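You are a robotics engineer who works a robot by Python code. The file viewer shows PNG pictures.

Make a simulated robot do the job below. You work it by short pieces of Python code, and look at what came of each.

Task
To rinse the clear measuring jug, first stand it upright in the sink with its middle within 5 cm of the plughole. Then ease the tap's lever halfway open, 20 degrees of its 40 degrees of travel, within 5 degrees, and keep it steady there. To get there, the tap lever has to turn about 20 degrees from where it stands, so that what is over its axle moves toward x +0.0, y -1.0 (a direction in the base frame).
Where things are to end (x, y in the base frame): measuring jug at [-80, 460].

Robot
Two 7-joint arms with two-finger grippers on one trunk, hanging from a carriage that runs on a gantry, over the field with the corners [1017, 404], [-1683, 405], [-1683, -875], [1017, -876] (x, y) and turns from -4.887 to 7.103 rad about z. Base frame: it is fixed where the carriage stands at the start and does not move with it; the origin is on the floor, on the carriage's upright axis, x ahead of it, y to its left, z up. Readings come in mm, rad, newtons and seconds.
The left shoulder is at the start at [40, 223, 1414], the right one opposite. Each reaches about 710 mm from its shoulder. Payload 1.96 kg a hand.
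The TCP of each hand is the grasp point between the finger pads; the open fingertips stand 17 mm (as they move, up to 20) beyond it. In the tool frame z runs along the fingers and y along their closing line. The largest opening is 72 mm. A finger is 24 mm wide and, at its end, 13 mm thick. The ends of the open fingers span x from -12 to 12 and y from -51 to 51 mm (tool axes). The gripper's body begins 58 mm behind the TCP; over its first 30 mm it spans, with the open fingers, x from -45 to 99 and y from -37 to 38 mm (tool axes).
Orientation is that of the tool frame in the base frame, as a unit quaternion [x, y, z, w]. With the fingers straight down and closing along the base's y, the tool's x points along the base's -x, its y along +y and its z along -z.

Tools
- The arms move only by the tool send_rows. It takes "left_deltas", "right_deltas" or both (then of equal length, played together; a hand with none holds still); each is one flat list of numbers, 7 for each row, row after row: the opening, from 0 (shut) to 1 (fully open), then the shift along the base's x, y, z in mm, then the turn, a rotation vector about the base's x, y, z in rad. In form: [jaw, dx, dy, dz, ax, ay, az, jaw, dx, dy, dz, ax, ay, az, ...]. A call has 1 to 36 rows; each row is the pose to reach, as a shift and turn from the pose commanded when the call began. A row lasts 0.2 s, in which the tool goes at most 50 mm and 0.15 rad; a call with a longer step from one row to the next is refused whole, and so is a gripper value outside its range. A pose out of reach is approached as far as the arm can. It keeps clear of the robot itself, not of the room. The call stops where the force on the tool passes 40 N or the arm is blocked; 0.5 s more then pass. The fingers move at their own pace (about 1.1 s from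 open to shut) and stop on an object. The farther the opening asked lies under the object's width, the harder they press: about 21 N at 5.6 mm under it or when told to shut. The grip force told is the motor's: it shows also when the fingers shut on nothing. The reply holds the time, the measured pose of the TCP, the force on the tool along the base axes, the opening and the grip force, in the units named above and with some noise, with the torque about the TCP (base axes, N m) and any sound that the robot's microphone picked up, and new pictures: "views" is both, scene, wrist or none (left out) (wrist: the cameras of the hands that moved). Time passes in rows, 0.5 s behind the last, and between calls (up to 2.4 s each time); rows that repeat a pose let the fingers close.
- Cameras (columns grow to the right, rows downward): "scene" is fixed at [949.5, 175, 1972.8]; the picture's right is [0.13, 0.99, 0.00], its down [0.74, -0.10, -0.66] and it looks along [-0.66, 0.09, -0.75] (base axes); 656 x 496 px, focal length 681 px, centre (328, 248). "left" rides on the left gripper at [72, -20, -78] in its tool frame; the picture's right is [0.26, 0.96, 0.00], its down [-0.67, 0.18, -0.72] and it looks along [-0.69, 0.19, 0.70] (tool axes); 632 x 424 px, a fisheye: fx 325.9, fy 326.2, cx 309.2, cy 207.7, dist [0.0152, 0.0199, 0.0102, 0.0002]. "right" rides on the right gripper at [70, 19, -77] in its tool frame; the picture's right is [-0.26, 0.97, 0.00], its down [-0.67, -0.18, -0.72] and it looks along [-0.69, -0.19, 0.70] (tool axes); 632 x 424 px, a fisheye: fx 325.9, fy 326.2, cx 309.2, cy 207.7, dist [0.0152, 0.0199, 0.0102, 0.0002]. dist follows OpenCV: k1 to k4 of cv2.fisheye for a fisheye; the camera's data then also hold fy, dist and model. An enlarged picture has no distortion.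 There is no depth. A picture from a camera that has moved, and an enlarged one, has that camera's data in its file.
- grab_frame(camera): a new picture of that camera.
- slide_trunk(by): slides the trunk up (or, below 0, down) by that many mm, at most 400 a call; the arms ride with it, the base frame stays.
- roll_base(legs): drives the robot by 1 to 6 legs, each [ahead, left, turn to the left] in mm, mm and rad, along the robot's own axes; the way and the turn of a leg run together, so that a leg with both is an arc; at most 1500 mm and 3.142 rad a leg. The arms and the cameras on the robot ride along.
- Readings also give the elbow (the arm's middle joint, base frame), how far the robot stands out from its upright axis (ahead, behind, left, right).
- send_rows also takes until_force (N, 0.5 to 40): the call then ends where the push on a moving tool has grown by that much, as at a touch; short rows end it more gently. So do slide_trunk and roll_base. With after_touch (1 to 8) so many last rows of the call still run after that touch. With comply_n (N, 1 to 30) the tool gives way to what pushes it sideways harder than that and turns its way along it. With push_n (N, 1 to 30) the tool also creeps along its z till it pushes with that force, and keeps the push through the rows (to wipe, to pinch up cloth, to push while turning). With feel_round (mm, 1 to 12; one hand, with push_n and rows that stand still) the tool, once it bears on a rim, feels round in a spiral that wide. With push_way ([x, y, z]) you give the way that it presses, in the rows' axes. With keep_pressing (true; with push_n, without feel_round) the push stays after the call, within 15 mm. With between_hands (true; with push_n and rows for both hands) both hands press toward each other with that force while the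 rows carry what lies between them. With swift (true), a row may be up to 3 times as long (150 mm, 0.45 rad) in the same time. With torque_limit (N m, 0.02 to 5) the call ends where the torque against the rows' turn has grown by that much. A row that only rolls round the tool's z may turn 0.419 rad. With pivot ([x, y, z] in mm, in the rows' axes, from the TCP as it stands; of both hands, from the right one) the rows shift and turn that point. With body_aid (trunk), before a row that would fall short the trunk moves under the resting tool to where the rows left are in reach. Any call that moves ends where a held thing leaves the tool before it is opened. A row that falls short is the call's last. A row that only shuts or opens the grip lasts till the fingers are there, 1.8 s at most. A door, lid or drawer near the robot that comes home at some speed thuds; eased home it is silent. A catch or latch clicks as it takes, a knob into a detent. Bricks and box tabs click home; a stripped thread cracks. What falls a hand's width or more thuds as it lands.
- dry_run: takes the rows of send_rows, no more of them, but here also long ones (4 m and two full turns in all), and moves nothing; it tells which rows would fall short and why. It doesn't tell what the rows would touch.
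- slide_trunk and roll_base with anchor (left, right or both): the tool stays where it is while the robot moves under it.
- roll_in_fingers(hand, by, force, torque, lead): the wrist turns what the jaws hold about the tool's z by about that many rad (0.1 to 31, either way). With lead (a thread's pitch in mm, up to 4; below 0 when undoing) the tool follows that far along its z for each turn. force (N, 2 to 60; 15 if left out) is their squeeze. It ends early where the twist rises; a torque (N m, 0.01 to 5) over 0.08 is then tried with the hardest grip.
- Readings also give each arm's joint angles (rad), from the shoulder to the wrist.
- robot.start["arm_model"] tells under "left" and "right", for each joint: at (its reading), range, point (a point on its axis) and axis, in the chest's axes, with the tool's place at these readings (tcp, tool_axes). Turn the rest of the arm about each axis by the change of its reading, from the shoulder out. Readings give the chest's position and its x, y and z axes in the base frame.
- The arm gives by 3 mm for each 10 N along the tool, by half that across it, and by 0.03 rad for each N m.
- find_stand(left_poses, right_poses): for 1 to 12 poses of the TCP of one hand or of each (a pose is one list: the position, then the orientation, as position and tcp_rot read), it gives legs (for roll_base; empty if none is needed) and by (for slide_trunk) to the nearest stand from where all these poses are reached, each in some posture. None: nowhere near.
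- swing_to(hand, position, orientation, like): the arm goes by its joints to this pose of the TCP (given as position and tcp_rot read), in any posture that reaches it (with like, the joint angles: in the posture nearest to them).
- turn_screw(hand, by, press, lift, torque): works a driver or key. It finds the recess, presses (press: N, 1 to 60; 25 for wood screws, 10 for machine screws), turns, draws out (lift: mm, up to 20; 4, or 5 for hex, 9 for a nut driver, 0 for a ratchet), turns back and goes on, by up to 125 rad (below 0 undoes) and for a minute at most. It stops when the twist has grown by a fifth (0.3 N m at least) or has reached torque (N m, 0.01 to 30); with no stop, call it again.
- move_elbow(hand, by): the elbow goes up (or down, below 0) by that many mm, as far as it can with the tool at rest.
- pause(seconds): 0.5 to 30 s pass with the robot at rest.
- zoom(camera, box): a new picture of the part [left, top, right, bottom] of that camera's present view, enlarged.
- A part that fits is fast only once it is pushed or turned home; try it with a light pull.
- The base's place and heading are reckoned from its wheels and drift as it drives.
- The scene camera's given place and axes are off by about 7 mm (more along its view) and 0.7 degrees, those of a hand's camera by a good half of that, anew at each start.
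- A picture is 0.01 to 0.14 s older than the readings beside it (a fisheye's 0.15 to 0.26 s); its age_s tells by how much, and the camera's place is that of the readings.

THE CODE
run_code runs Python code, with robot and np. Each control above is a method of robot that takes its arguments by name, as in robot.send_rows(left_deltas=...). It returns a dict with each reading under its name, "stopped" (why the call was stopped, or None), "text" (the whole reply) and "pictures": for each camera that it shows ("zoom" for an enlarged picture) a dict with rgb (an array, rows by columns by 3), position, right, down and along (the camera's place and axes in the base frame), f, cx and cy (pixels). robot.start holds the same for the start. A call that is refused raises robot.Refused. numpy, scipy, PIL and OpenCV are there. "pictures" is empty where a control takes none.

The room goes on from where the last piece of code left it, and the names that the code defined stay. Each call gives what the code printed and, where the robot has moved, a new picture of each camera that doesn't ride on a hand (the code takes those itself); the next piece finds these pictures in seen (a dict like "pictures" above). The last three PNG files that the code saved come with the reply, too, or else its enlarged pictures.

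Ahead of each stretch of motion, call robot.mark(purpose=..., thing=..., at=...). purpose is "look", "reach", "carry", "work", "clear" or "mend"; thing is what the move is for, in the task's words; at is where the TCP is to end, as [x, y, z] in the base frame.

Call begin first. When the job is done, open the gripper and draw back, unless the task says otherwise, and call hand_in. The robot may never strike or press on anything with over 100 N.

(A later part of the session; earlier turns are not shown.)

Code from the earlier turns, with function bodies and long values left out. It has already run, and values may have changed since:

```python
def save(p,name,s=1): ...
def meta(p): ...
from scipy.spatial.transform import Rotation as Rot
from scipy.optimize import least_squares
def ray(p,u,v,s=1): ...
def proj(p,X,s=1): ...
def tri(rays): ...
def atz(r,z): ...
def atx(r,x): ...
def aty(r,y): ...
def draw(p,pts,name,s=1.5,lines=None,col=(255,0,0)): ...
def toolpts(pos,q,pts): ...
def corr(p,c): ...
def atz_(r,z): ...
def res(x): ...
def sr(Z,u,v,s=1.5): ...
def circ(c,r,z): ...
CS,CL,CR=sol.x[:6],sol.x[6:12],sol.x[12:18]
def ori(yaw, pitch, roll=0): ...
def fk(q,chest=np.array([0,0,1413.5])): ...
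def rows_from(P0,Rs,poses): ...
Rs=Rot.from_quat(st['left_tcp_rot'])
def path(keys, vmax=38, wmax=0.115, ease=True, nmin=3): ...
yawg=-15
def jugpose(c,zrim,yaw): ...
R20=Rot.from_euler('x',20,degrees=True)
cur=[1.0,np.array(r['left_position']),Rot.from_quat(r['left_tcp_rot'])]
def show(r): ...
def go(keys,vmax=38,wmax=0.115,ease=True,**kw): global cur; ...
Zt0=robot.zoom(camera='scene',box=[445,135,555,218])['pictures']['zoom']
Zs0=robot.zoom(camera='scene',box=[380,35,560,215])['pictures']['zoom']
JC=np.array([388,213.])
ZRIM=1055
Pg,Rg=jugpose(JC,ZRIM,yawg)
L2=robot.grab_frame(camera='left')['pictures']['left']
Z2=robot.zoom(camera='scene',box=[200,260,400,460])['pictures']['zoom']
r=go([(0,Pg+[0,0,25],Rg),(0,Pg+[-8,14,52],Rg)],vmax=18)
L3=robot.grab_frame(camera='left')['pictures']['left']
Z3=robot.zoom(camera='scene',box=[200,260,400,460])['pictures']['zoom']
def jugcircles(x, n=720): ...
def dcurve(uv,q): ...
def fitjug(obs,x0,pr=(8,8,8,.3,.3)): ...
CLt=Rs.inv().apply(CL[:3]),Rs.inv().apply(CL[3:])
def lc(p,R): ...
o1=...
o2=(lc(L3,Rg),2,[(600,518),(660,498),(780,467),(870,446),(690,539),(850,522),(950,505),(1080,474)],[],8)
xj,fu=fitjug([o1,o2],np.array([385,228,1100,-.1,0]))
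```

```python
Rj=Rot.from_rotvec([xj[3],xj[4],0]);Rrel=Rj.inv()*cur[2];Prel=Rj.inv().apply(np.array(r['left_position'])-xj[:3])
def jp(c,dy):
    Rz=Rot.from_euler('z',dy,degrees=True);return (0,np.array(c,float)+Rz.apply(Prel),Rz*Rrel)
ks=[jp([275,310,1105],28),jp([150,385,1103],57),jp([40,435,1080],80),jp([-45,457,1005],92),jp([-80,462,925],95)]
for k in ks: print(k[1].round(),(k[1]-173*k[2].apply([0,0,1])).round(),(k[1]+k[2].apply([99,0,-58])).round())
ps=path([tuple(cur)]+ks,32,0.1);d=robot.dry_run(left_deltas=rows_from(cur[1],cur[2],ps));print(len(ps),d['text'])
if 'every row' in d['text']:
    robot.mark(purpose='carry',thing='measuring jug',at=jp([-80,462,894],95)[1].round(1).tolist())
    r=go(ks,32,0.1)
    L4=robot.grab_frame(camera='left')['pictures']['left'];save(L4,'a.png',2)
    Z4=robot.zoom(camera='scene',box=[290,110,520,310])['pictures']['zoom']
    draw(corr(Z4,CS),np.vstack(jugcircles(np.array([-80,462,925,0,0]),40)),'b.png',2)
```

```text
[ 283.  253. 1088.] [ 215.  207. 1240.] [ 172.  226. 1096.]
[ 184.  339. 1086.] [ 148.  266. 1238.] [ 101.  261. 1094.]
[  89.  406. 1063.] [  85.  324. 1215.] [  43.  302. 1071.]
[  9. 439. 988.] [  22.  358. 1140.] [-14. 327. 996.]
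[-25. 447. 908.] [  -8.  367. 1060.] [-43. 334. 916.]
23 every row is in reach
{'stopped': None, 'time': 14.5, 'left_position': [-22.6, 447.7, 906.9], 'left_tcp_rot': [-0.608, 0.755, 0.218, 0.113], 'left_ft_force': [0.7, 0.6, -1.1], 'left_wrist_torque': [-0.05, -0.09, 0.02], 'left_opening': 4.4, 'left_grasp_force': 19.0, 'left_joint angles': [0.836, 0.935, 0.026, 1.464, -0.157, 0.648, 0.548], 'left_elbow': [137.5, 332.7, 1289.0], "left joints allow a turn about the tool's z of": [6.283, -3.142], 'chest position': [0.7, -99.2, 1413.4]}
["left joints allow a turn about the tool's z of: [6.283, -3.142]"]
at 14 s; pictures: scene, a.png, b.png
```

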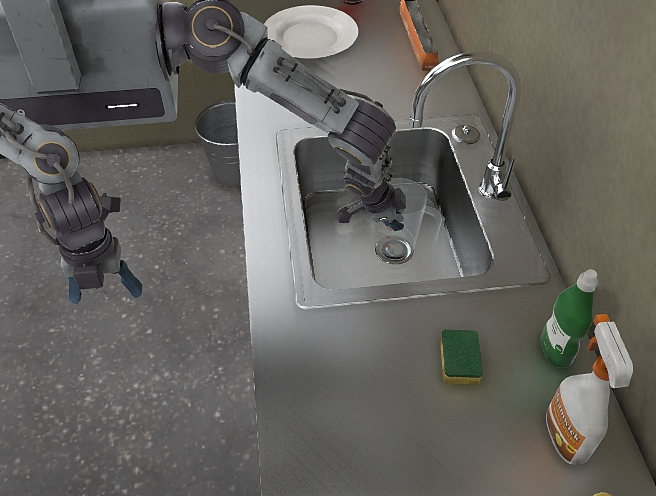

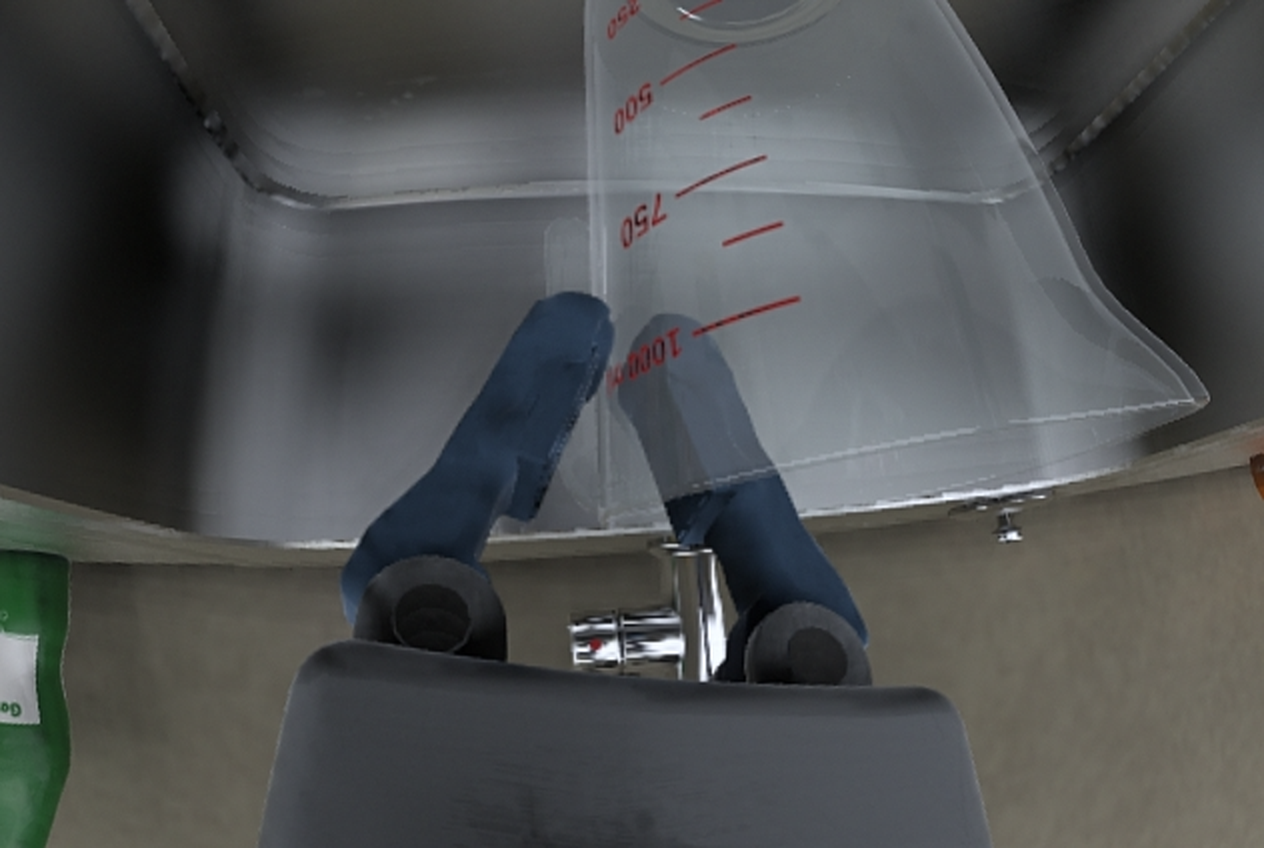

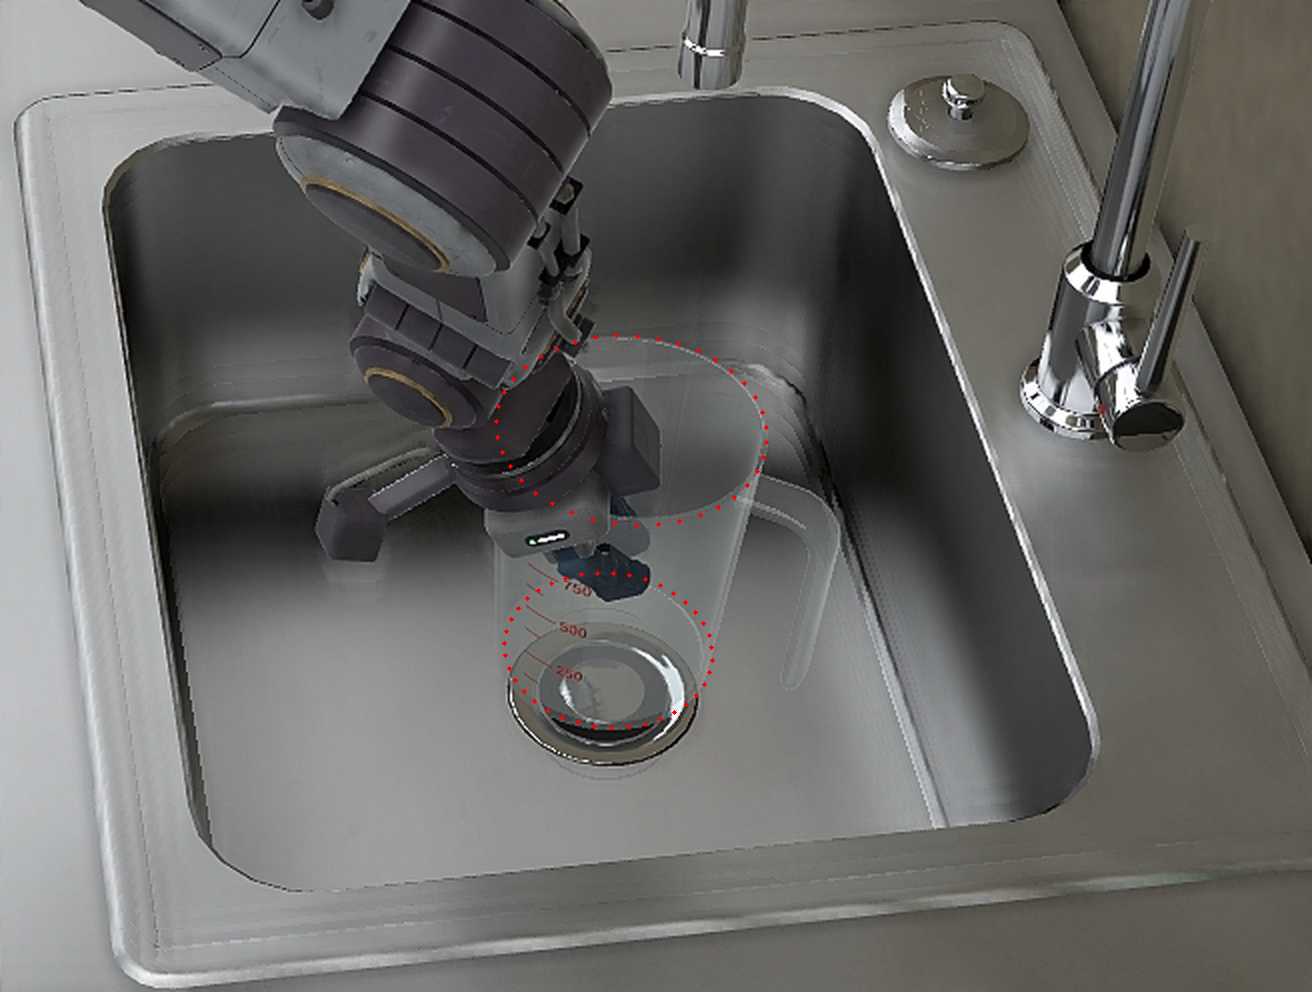

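```python
rows=[]
for i in range(1,12): rows+=[0,-min(i,5)*0.6,min(i,5)*0.6,-4.5*i,0,0,0]
r=robot.send_rows(left_deltas=rows,until_force=3.0);show(r)
cur=[0,np.array(r['left_position']),Rot.from_quat(r['left_tcp_rot'])]
L5=robot.grab_frame(camera='left')['pictures']['left'];save(L5,'a.png',2);R5=cur[2]
Z5=robot.zoom(camera='scene',box=[290,110,520,310])['pictures']['zoom']
zr=cur[1][2]+18
draw(corr(Z5,CS),np.vstack(jugcircles(np.array([-80,465,zr,0,0]),40)),'b.png',2)
```

```text
{'stopped': "stopped in row 11 (left hand): the force on the tool changed by as much as was asked; the commanded pose now lies on the row's line, as far along as the tool got", 'time': 17.3, 'left_position': [-26.9, 450.4, 866.4], 'left_tcp_rot': [-0.607, 0.756, 0.22, 0.112], 'left_ft_force': [0.2, -0.3, 0.3], 'left_wrist_torque': [0.01, -0.07, 0.03], 'left_opening': 4.0, 'left_grasp_force': 18.8, 'left_joint angles': [0.614, 0.841, 0.175, 1.225, -0.091, 0.567, 0.663], 'left_elbow': [121.4, 315.4, 1254.7], "left joints allow a turn about the tool's z of": [6.283, -3.142], 'chest position': [0.7, -99.1, 1413.3]}
["left joints allow a turn about the tool's z of: [6.283, -3.142]", "stopped in row 11 (left hand): the force on the tool changed by as much as was asked; the commanded pose now lies on the row's line, as far along as the tool got"]
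at 17 s; pictures: scene, a.png, b.png
```

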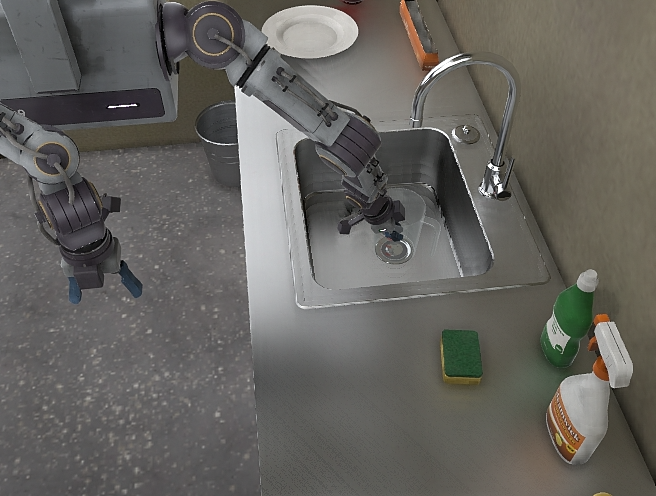

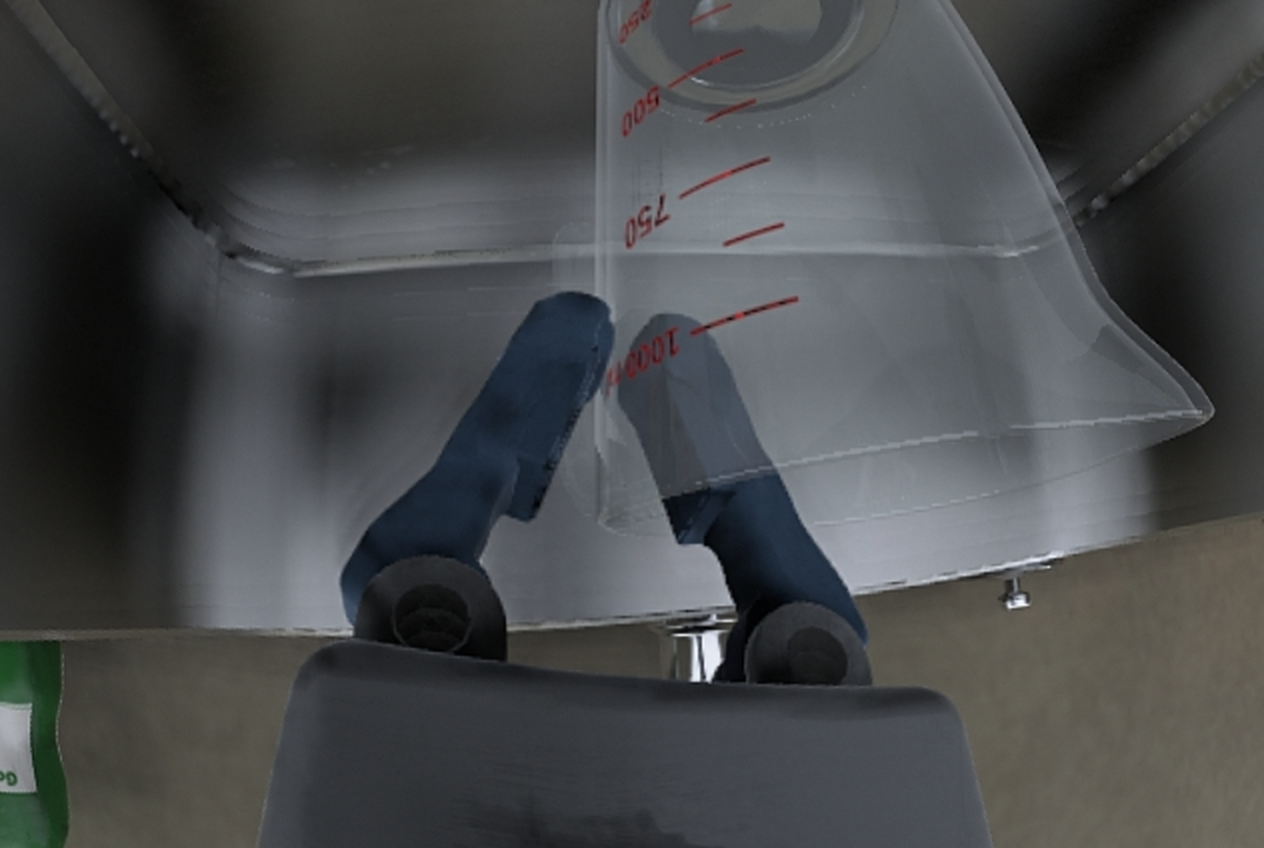

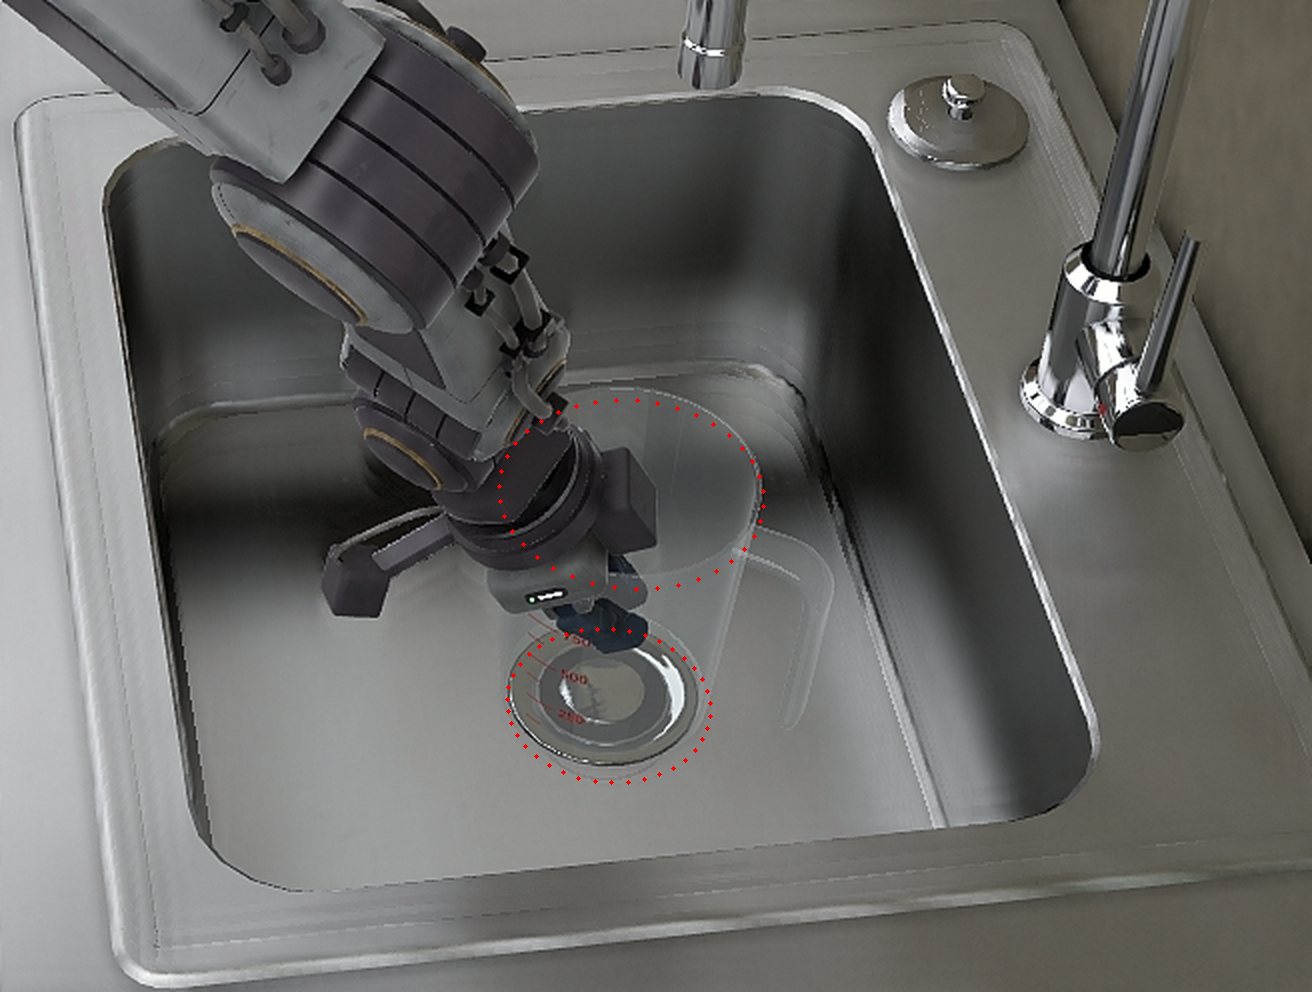

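```python
R4=Rot.from_quat([-0.608, 0.755, 0.218, 0.113])
print('red',tri([sr(Zt0,597,688,2),ray(lc(L4,R4),595,645,2)]),tri([sr(Zt0,597,688,2),ray(L4,595,645,2)]))
print('face',tri([sr(Zt0,708,729,2),ray(lc(L4,R4),570,644,2)]))
print('plug knob',tri([sr(Zs0,641,508,2),ray(lc(L4,R4),1010,541,2)]))
for y in (660,664,668): print(y,'tip',aty(sr(Zt0,826,262,2),y),'root',aty(sr(Zt0,714,622,2),y),'face',aty(sr(Zt0,708,729,2),y))
Rl=ori(113,53);Pl=np.array([-12,665,1055.]);AX=np.array([-12,665,968.])
zl=Rl.apply([0,0,1]);hl=np.r_[zl[:2]/np.linalg.norm(zl[:2]),0]
Ppre=Pl-65*hl+[0,0,8]
zt=cur[2].apply([0,0,1])
ks=[(0.5,cur[1]-55*zt,cur[2]),(0.5,np.array([20,470,995.]),ori(97,38,5)),(0.5,Ppre,Rl)]
ps=path([tuple(cur)]+ks)+[(0.5,Pl,Rl),(0,AX+R20.apply(Pl-AX),R20*Rl)]
print(robot.dry_run(left_deltas=rows_from(cur[1],cur[2],ps))['text'])
for k in ps: print(k[1].round(),(k[1]-173*k[2].apply([0,0,1])).round())
```

```text
red (array([-24.2, 651.4, 962. ]), [2.4, 2.4]) (array([-24.4, 651.5, 961.8]), [2.4, 2.4])
face (array([-12.2, 667.9, 961.6]), [2.3, 2.3])
plug knob (array([-271.1,  663.2,  936.6]), [3.6, 3.6])
660 tip [  -0.6  660.  1083.5] root [ -6.5 660.  997. ] face [  1.5 660.  979.2]
664 tip [  -8.5  664.  1076.2] root [-14.4 664.  989. ] face [ -6.4 664.  971. ]
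668 tip [ -16.3  668.  1068.9] root [-22.3 668.  980.9] face [-14.2 668.  962.8]
every row is in reach
[-27. 443. 876.] [ -10.  362. 1028.]
[-24. 429. 897.] [  -7.  348. 1049.]
[-17. 426. 928.] [   0.  341. 1078.]
[ -1. 438. 955.] [  18.  345. 1100.]
[ 15. 455. 979.] [  37.  356. 1119.]
[  20.  476. 1001.] [  47.  370. 1135.]
[  20.  505. 1022.] [  54.  391. 1148.]
[  19.  536. 1039.] [  60.  417. 1157.]
[  17.  569. 1052.] [  64.  446. 1163.]
[  15.  593. 1060.] [  66.  467. 1166.]
[  13.  605. 1063.] [  67.  478. 1167.]
[ -12.  665. 1055.] [  42.  538. 1159.]
[ -12.  635. 1050.] [  42.  480. 1104.]
at 17 s; pictures: scene
```

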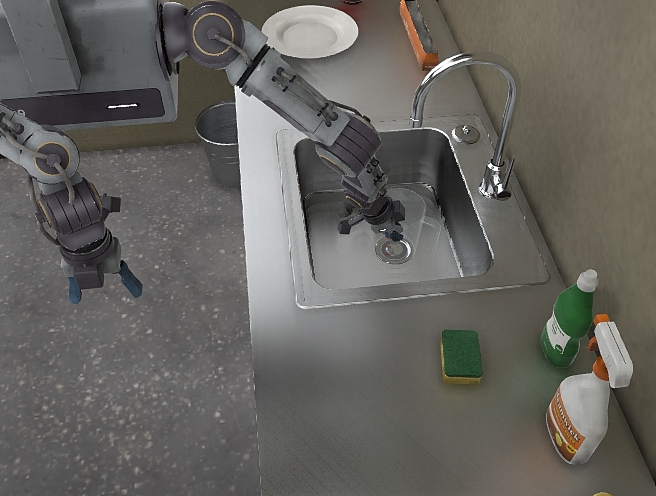

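```python
Pl=np.array([-16,668,1050.]);Ppre=Pl-65*hl+[0,0,3]
up=cur[1]+[1,-12,50]
robot.mark(purpose='clear',thing='measuring jug',at=up.round(1).tolist())
r=robot.send_rows(left_deltas=[0.5,0,0,0,0,0,0, 0.5,0,-2,10,0,0,0, 0.5,0.5,-7,30,0,0,0, 0.5,1,-12,50,0,0,0]);show(r)
cur=[0.5,np.array(r['left_position']),Rot.from_quat(r['left_tcp_rot'])]
L6=robot.grab_frame(camera='left')['pictures']['left'];R6=cur[2]
if not r['stopped']:
    robot.mark(purpose='reach',thing='tap lever',at=Pl.tolist())
    r=go([(0.5,np.array([10,480,995.]),ori(97,38,5)),(0.5,Ppre,Rl)])
    L7=robot.grab_frame(camera='left')['pictures']['left'];R7=Rot.from_quat(r['left_tcp_rot'])
    draw(lc(L7,R7),[[-16,668,1069],[-22,668,981],[-13,668,962]],'a.png',2)
    Z7=robot.zoom(camera='scene',box=[330,100,560,300])['pictures']['zoom'];save(Z7,'b.png',2)
```

```text
{'stopped': None, 'time': 20.1, 'left_position': [-27.5, 435.4, 916.2], 'left_tcp_rot': [-0.607, 0.756, 0.22, 0.112], 'left_ft_force': [-0.4, 0.2, -0.6], 'left_wrist_torque': [-0.01, 0.01, 0.0], 'left_opening': 35.7, 'left_grasp_force': 0.1, 'left_joint angles': [0.887, 0.948, -0.002, 1.555, -0.155, 0.703, 0.524], 'left_elbow': [139.0, 334.6, 1296.6], "left joints allow a turn about the tool's z of": [6.283, -3.142], 'chest position': [0.7, -99.2, 1413.4]}
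["left joints allow a turn about the tool's z of: [6.283, -3.142]"]
{'stopped': None, 'time': 22.5, 'left_position': [10.8, 610.4, 1054.3], 'left_tcp_rot': [0.748, -0.493, -0.368, -0.247], 'left_ft_force': [-0.5, 1.5, 0.9], 'left_wrist_torque': [0.0, -0.02, 0.0], 'left_opening': 35.7, 'left_grasp_force': 0.0, 'left_joint angles': [1.665, 1.196, -0.386, 1.393, 0.387, 0.417, 0.913], 'left_elbow': [127.4, 370.7, 1395.9], "left joints allow a turn about the tool's z of": [6.283, -2.443], 'chest position': [0.7, -99.2, 1413.4]}
["left joints allow a turn about the tool's z of: [6.283, -2.443]"]
at 23 s; pictures: scene, a.png, b.png
```

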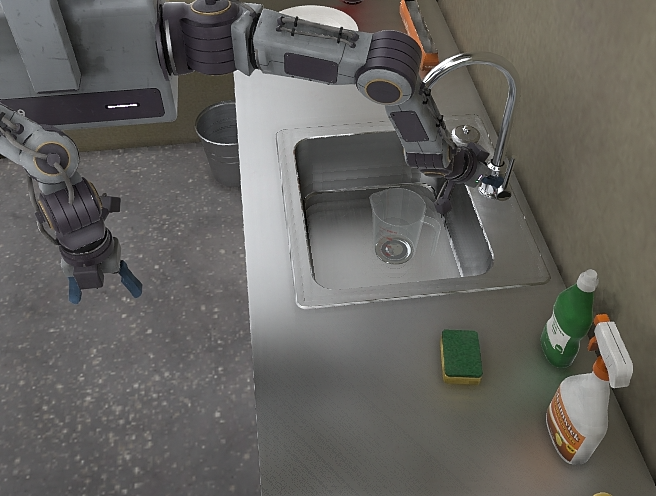

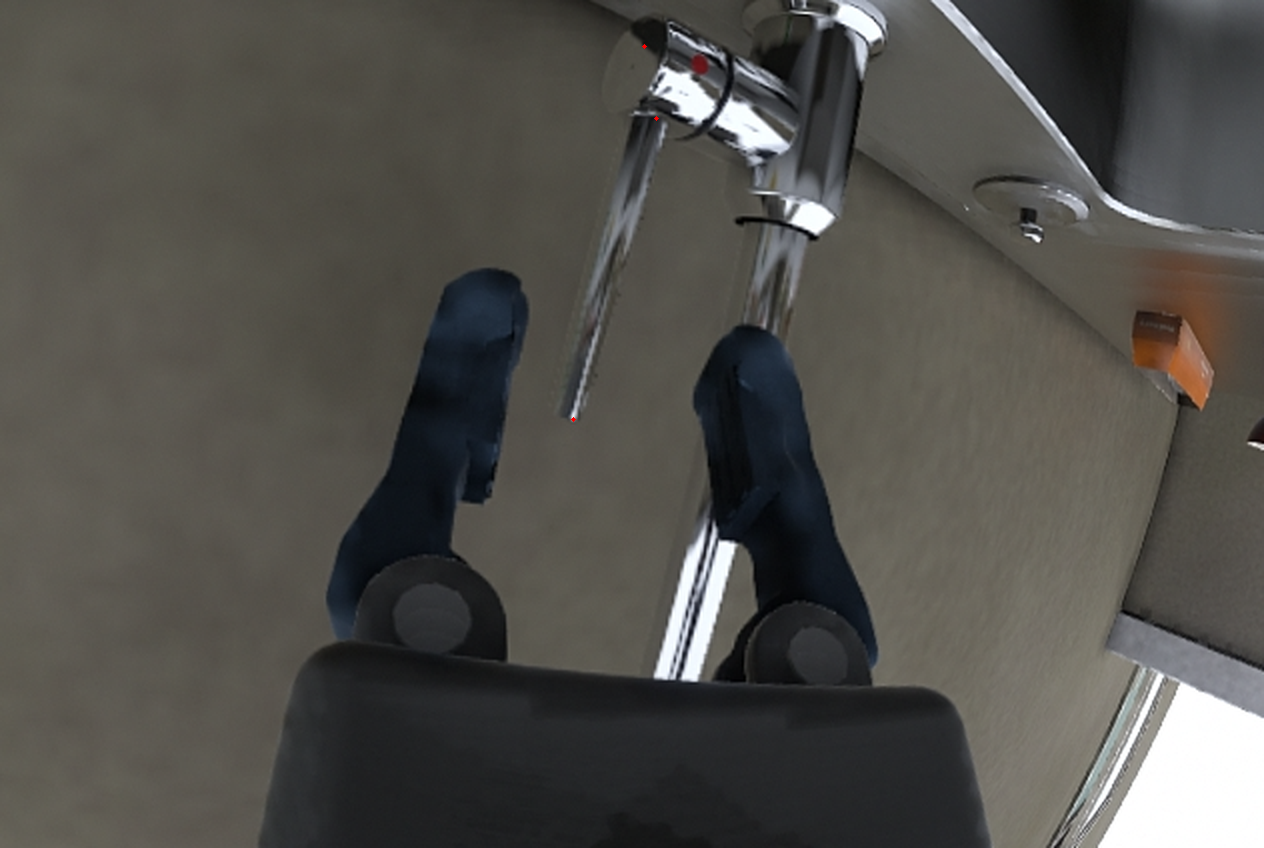

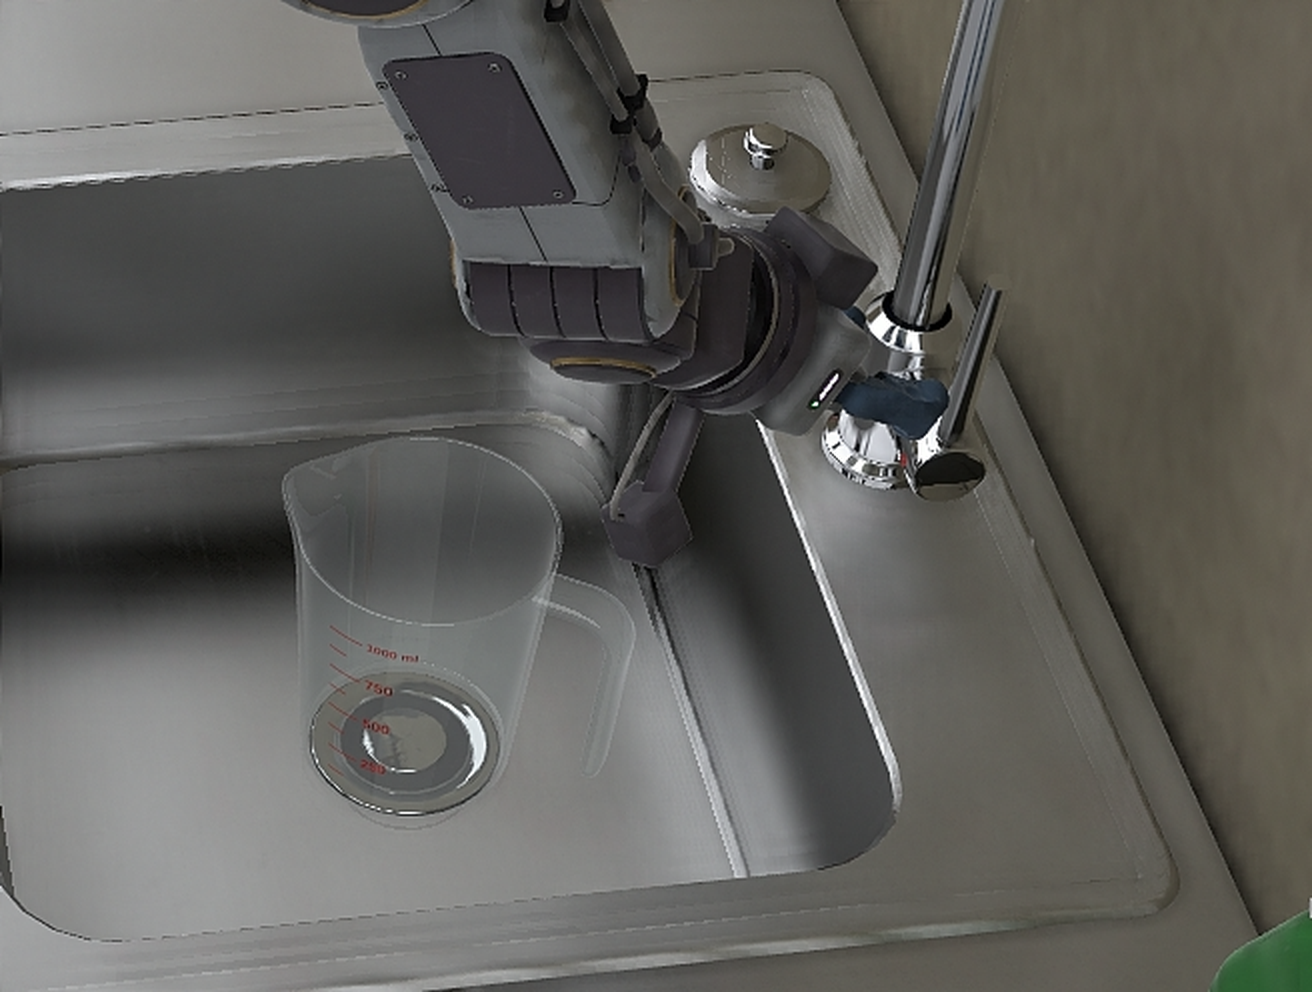

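```python
for nm,f in (('corr',lambda p,R:lc(p,R)),('raw',lambda p,R:p)):
    p=f(L7,R7)
    print(nm,'tip',tri([sr(Zt0,826,262,2),ray(p,570,417,2)]),'root',tri([sr(Zt0,714,622,2),ray(p,645,118,2)]))
    print('face',tri([sr(Zt0,708,729,2),ray(p,635,66,2)]),'red',tri([sr(Zt0,597,688,2),ray(p,700,65,2)]),tri([ray(f(L4,R4),595,645,2),ray(p,700,65,2)]))
ZL7=robot.zoom(camera='left',box=[220,0,450,230])['pictures']['zoom'];save(ZL7,'a.png',1.5)
Zq=robot.zoom(camera='scene',box=[430,135,540,218])['pictures']['zoom']
draw(corr(Zq,CS),toolpts(r['left_position'],r['left_tcp_rot'],[[0,0,0],[0,-24,19],[0,24,19],[12,-30,5],[-12,-30,5]]),'b.png',2)
```

```text
corr tip (array([ -15.7,  668.1, 1068.8]), [0.6, 0.6]) root (array([-18.4, 666.5, 983.6]), [1.0, 1.0])
face (array([ -9. , 664.8, 969.8]), [1.1, 1.1]) red (array([-19.3, 648.2, 970.2]), [0.2, 0.2]) (array([-24.4, 658.4, 962.7]), [2.6, 2.6])
raw tip (array([ -14.8,  667.2, 1070.3]), [0.0, 0.0]) root (array([-15.4, 664.2, 988.6]), [0.4, 0.4])
face (array([ -6.2, 662.6, 975.2]), [2.8, 2.8]) red (array([-15.2, 645.4, 976.5]), [1.3, 1.3]) (array([-25.9, 663.9, 964.1]), [4.4, 4.4])
at 23 s; pictures: a.png, b.png
```

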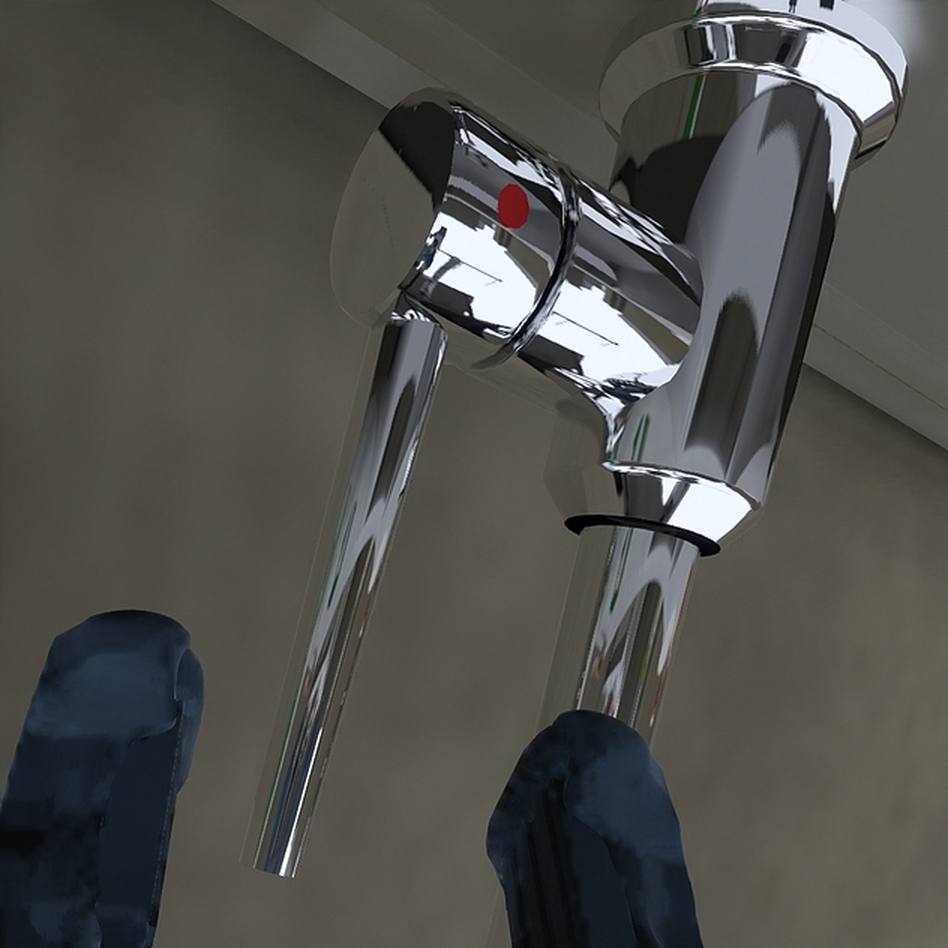

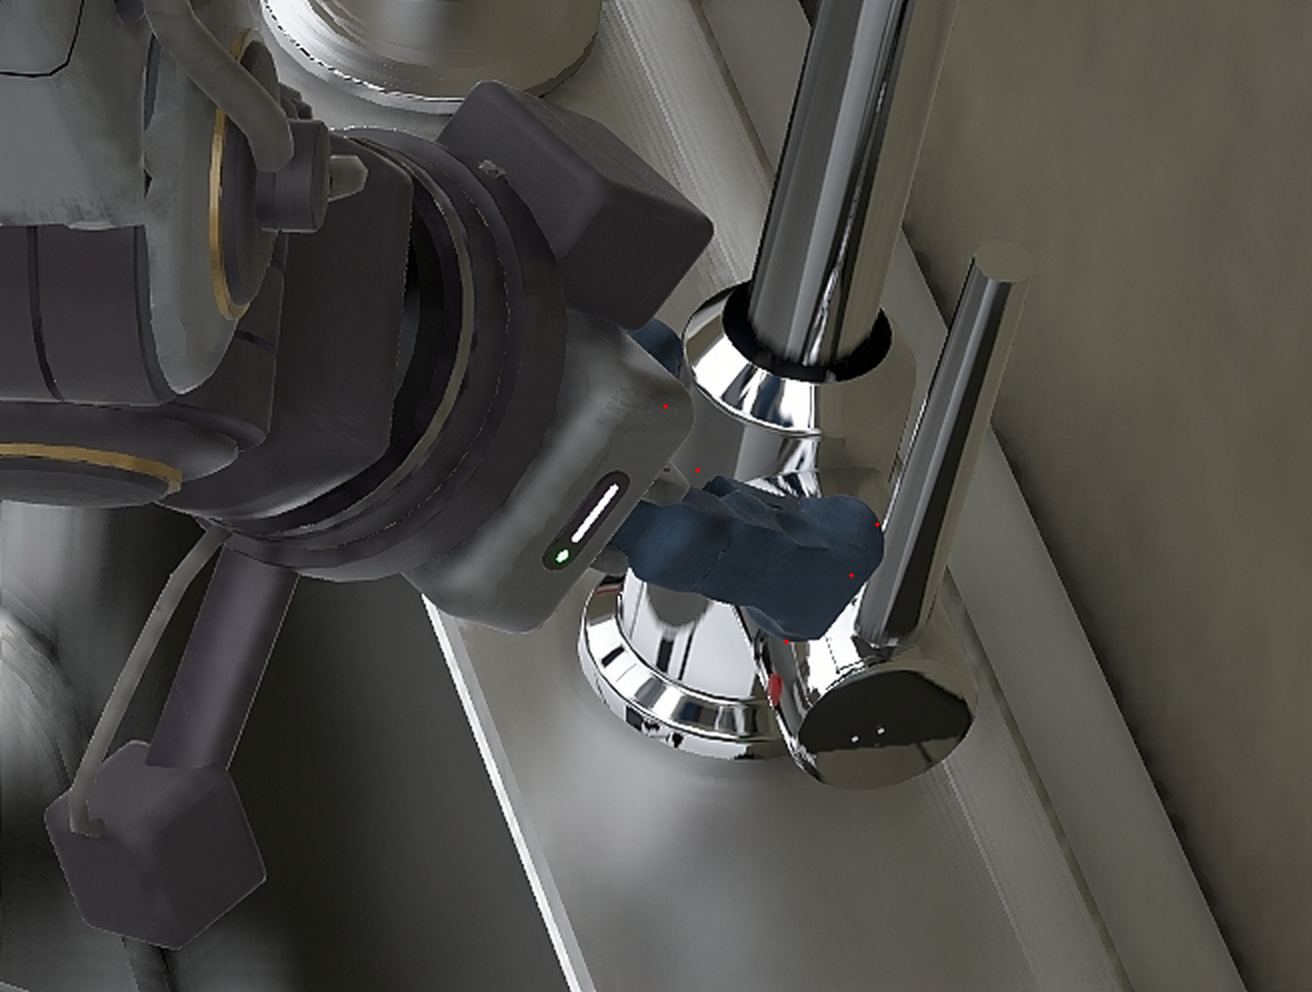

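```python
cur[1]=np.array(r['left_position'])
Pl=np.array([-15.5,667.4,1054.])+2*hl;AX=np.array([-15.5,667,966.])
robot.mark(purpose='reach',thing='tap lever',at=Pl.round(1).tolist())
r=go([(0.36,Pl,Rl)],vmax=20)
L8=robot.grab_frame(camera='left')['pictures']['left'];R8=Rot.from_quat(r['left_tcp_rot'])
draw(lc(L8,R8),[[-14.5,667.5,1070],[-19,667,984],r['left_position']],'a.png',2)
Z8=robot.zoom(camera='scene',box=[445,135,555,218])['pictures']['zoom'];save(Z8,'b.png',2)
```

```text
{'stopped': None, 'time': 24.3, 'left_position': [-16.8, 669.1, 1052.3], 'left_tcp_rot': [0.748, -0.493, -0.37, -0.246], 'left_ft_force': [0.4, 0.0, 0.1], 'left_wrist_torque': [-0.01, 0.01, -0.02], 'left_opening': 26.6, 'left_grasp_force': 0.0, 'left_joint angles': [1.243, 1.306, -0.063, 1.025, 0.253, 0.225, 0.799], 'left_elbow': [92.2, 375.5, 1364.6], "left joints allow a turn about the tool's z of": [6.283, -2.618], 'chest position': [0.7, -99.2, 1413.4]}
["left joints allow a turn about the tool's z of: [6.283, -2.618]"]
at 24 s; pictures: scene, a.png, b.png
```

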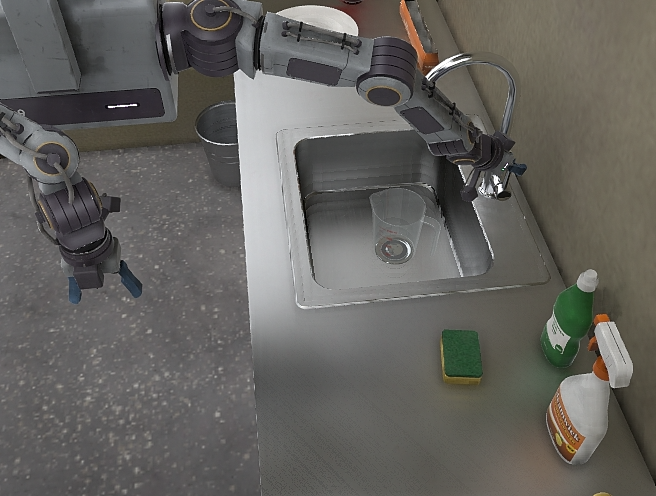

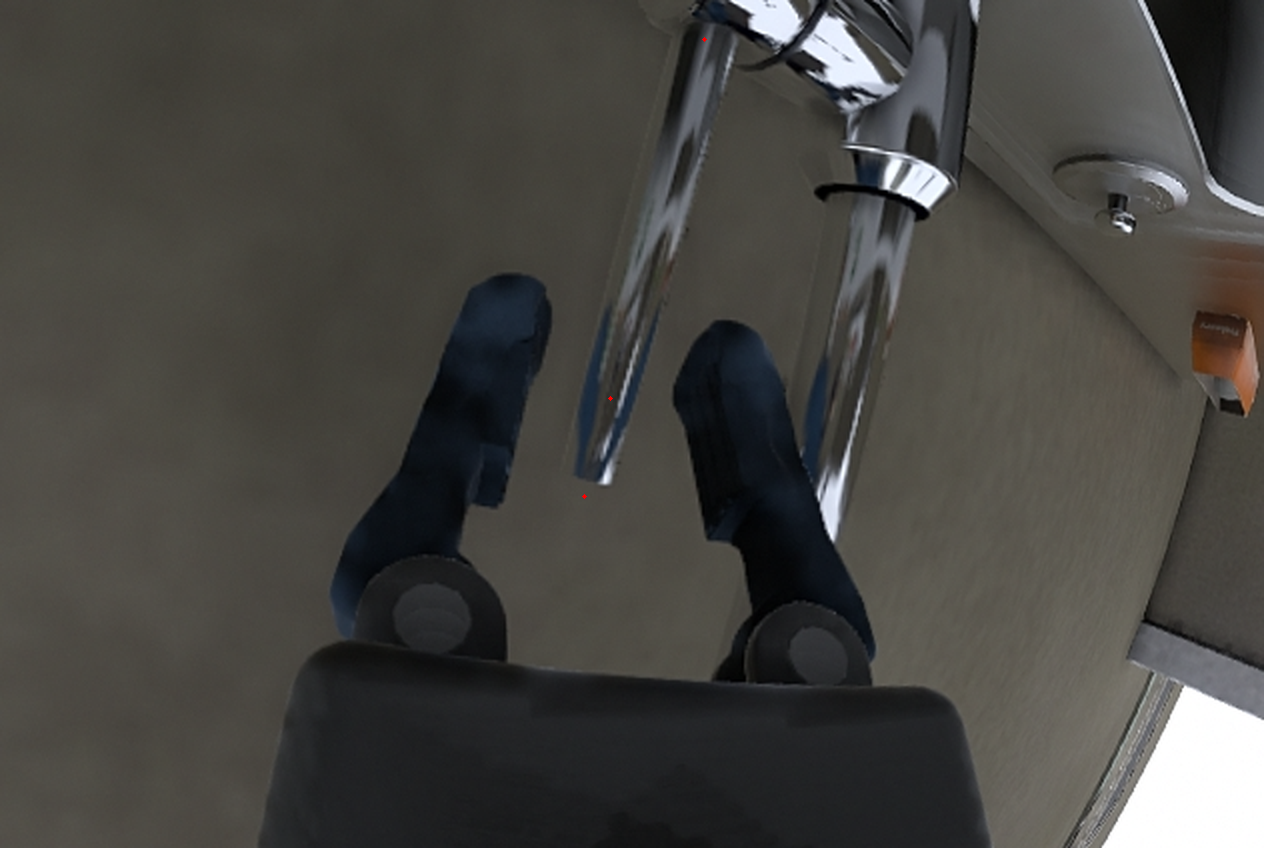

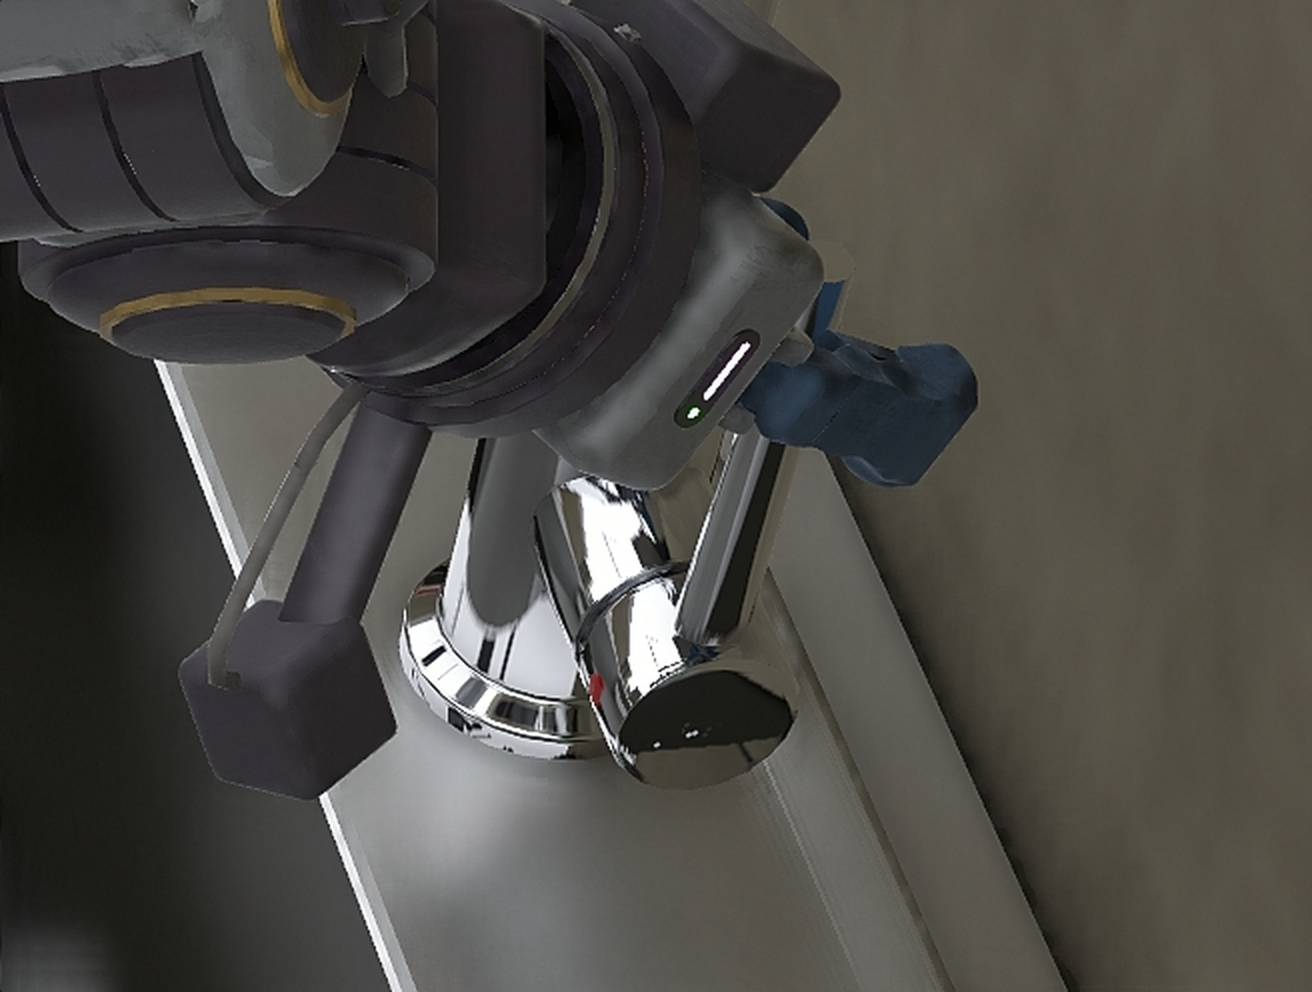

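```python
r=robot.send_rows(left_deltas=[0.03,0,0,0,0,0,0]);cur[0]=0.03;show(r)
L9=robot.grab_frame(camera='left')['pictures']['left'];save(L9,'a.png',2)
Z9=robot.zoom(camera='scene',box=[445,135,555,218])['pictures']['zoom'];save(Z9,'b.png',2)
```

```text
{'stopped': None, 'time': 25.0, 'left_position': [-17.7, 668.1, 1053.2], 'left_tcp_rot': [0.748, -0.493, -0.371, -0.246], 'left_ft_force': [0.5, -0.4, 0.5], 'left_mean force': [0.47, -0.01, -0.11], 'left_wrist_torque': [0.01, -0.06, 0.0], 'left_opening': 10.9, 'left_grasp_force': 17.4, 'left_joint angles': [1.255, 1.309, -0.072, 1.028, 0.253, 0.227, 0.796], 'left_elbow': [94.9, 374.5, 1368.2], "left joints allow a turn about the tool's z of": [6.283, -2.618], 'chest position': [0.8, -99.1, 1413.5]}
["left joints allow a turn about the tool's z of: [6.283, -2.618]"]
at 25 s; pictures: scene, a.png, b.png
```

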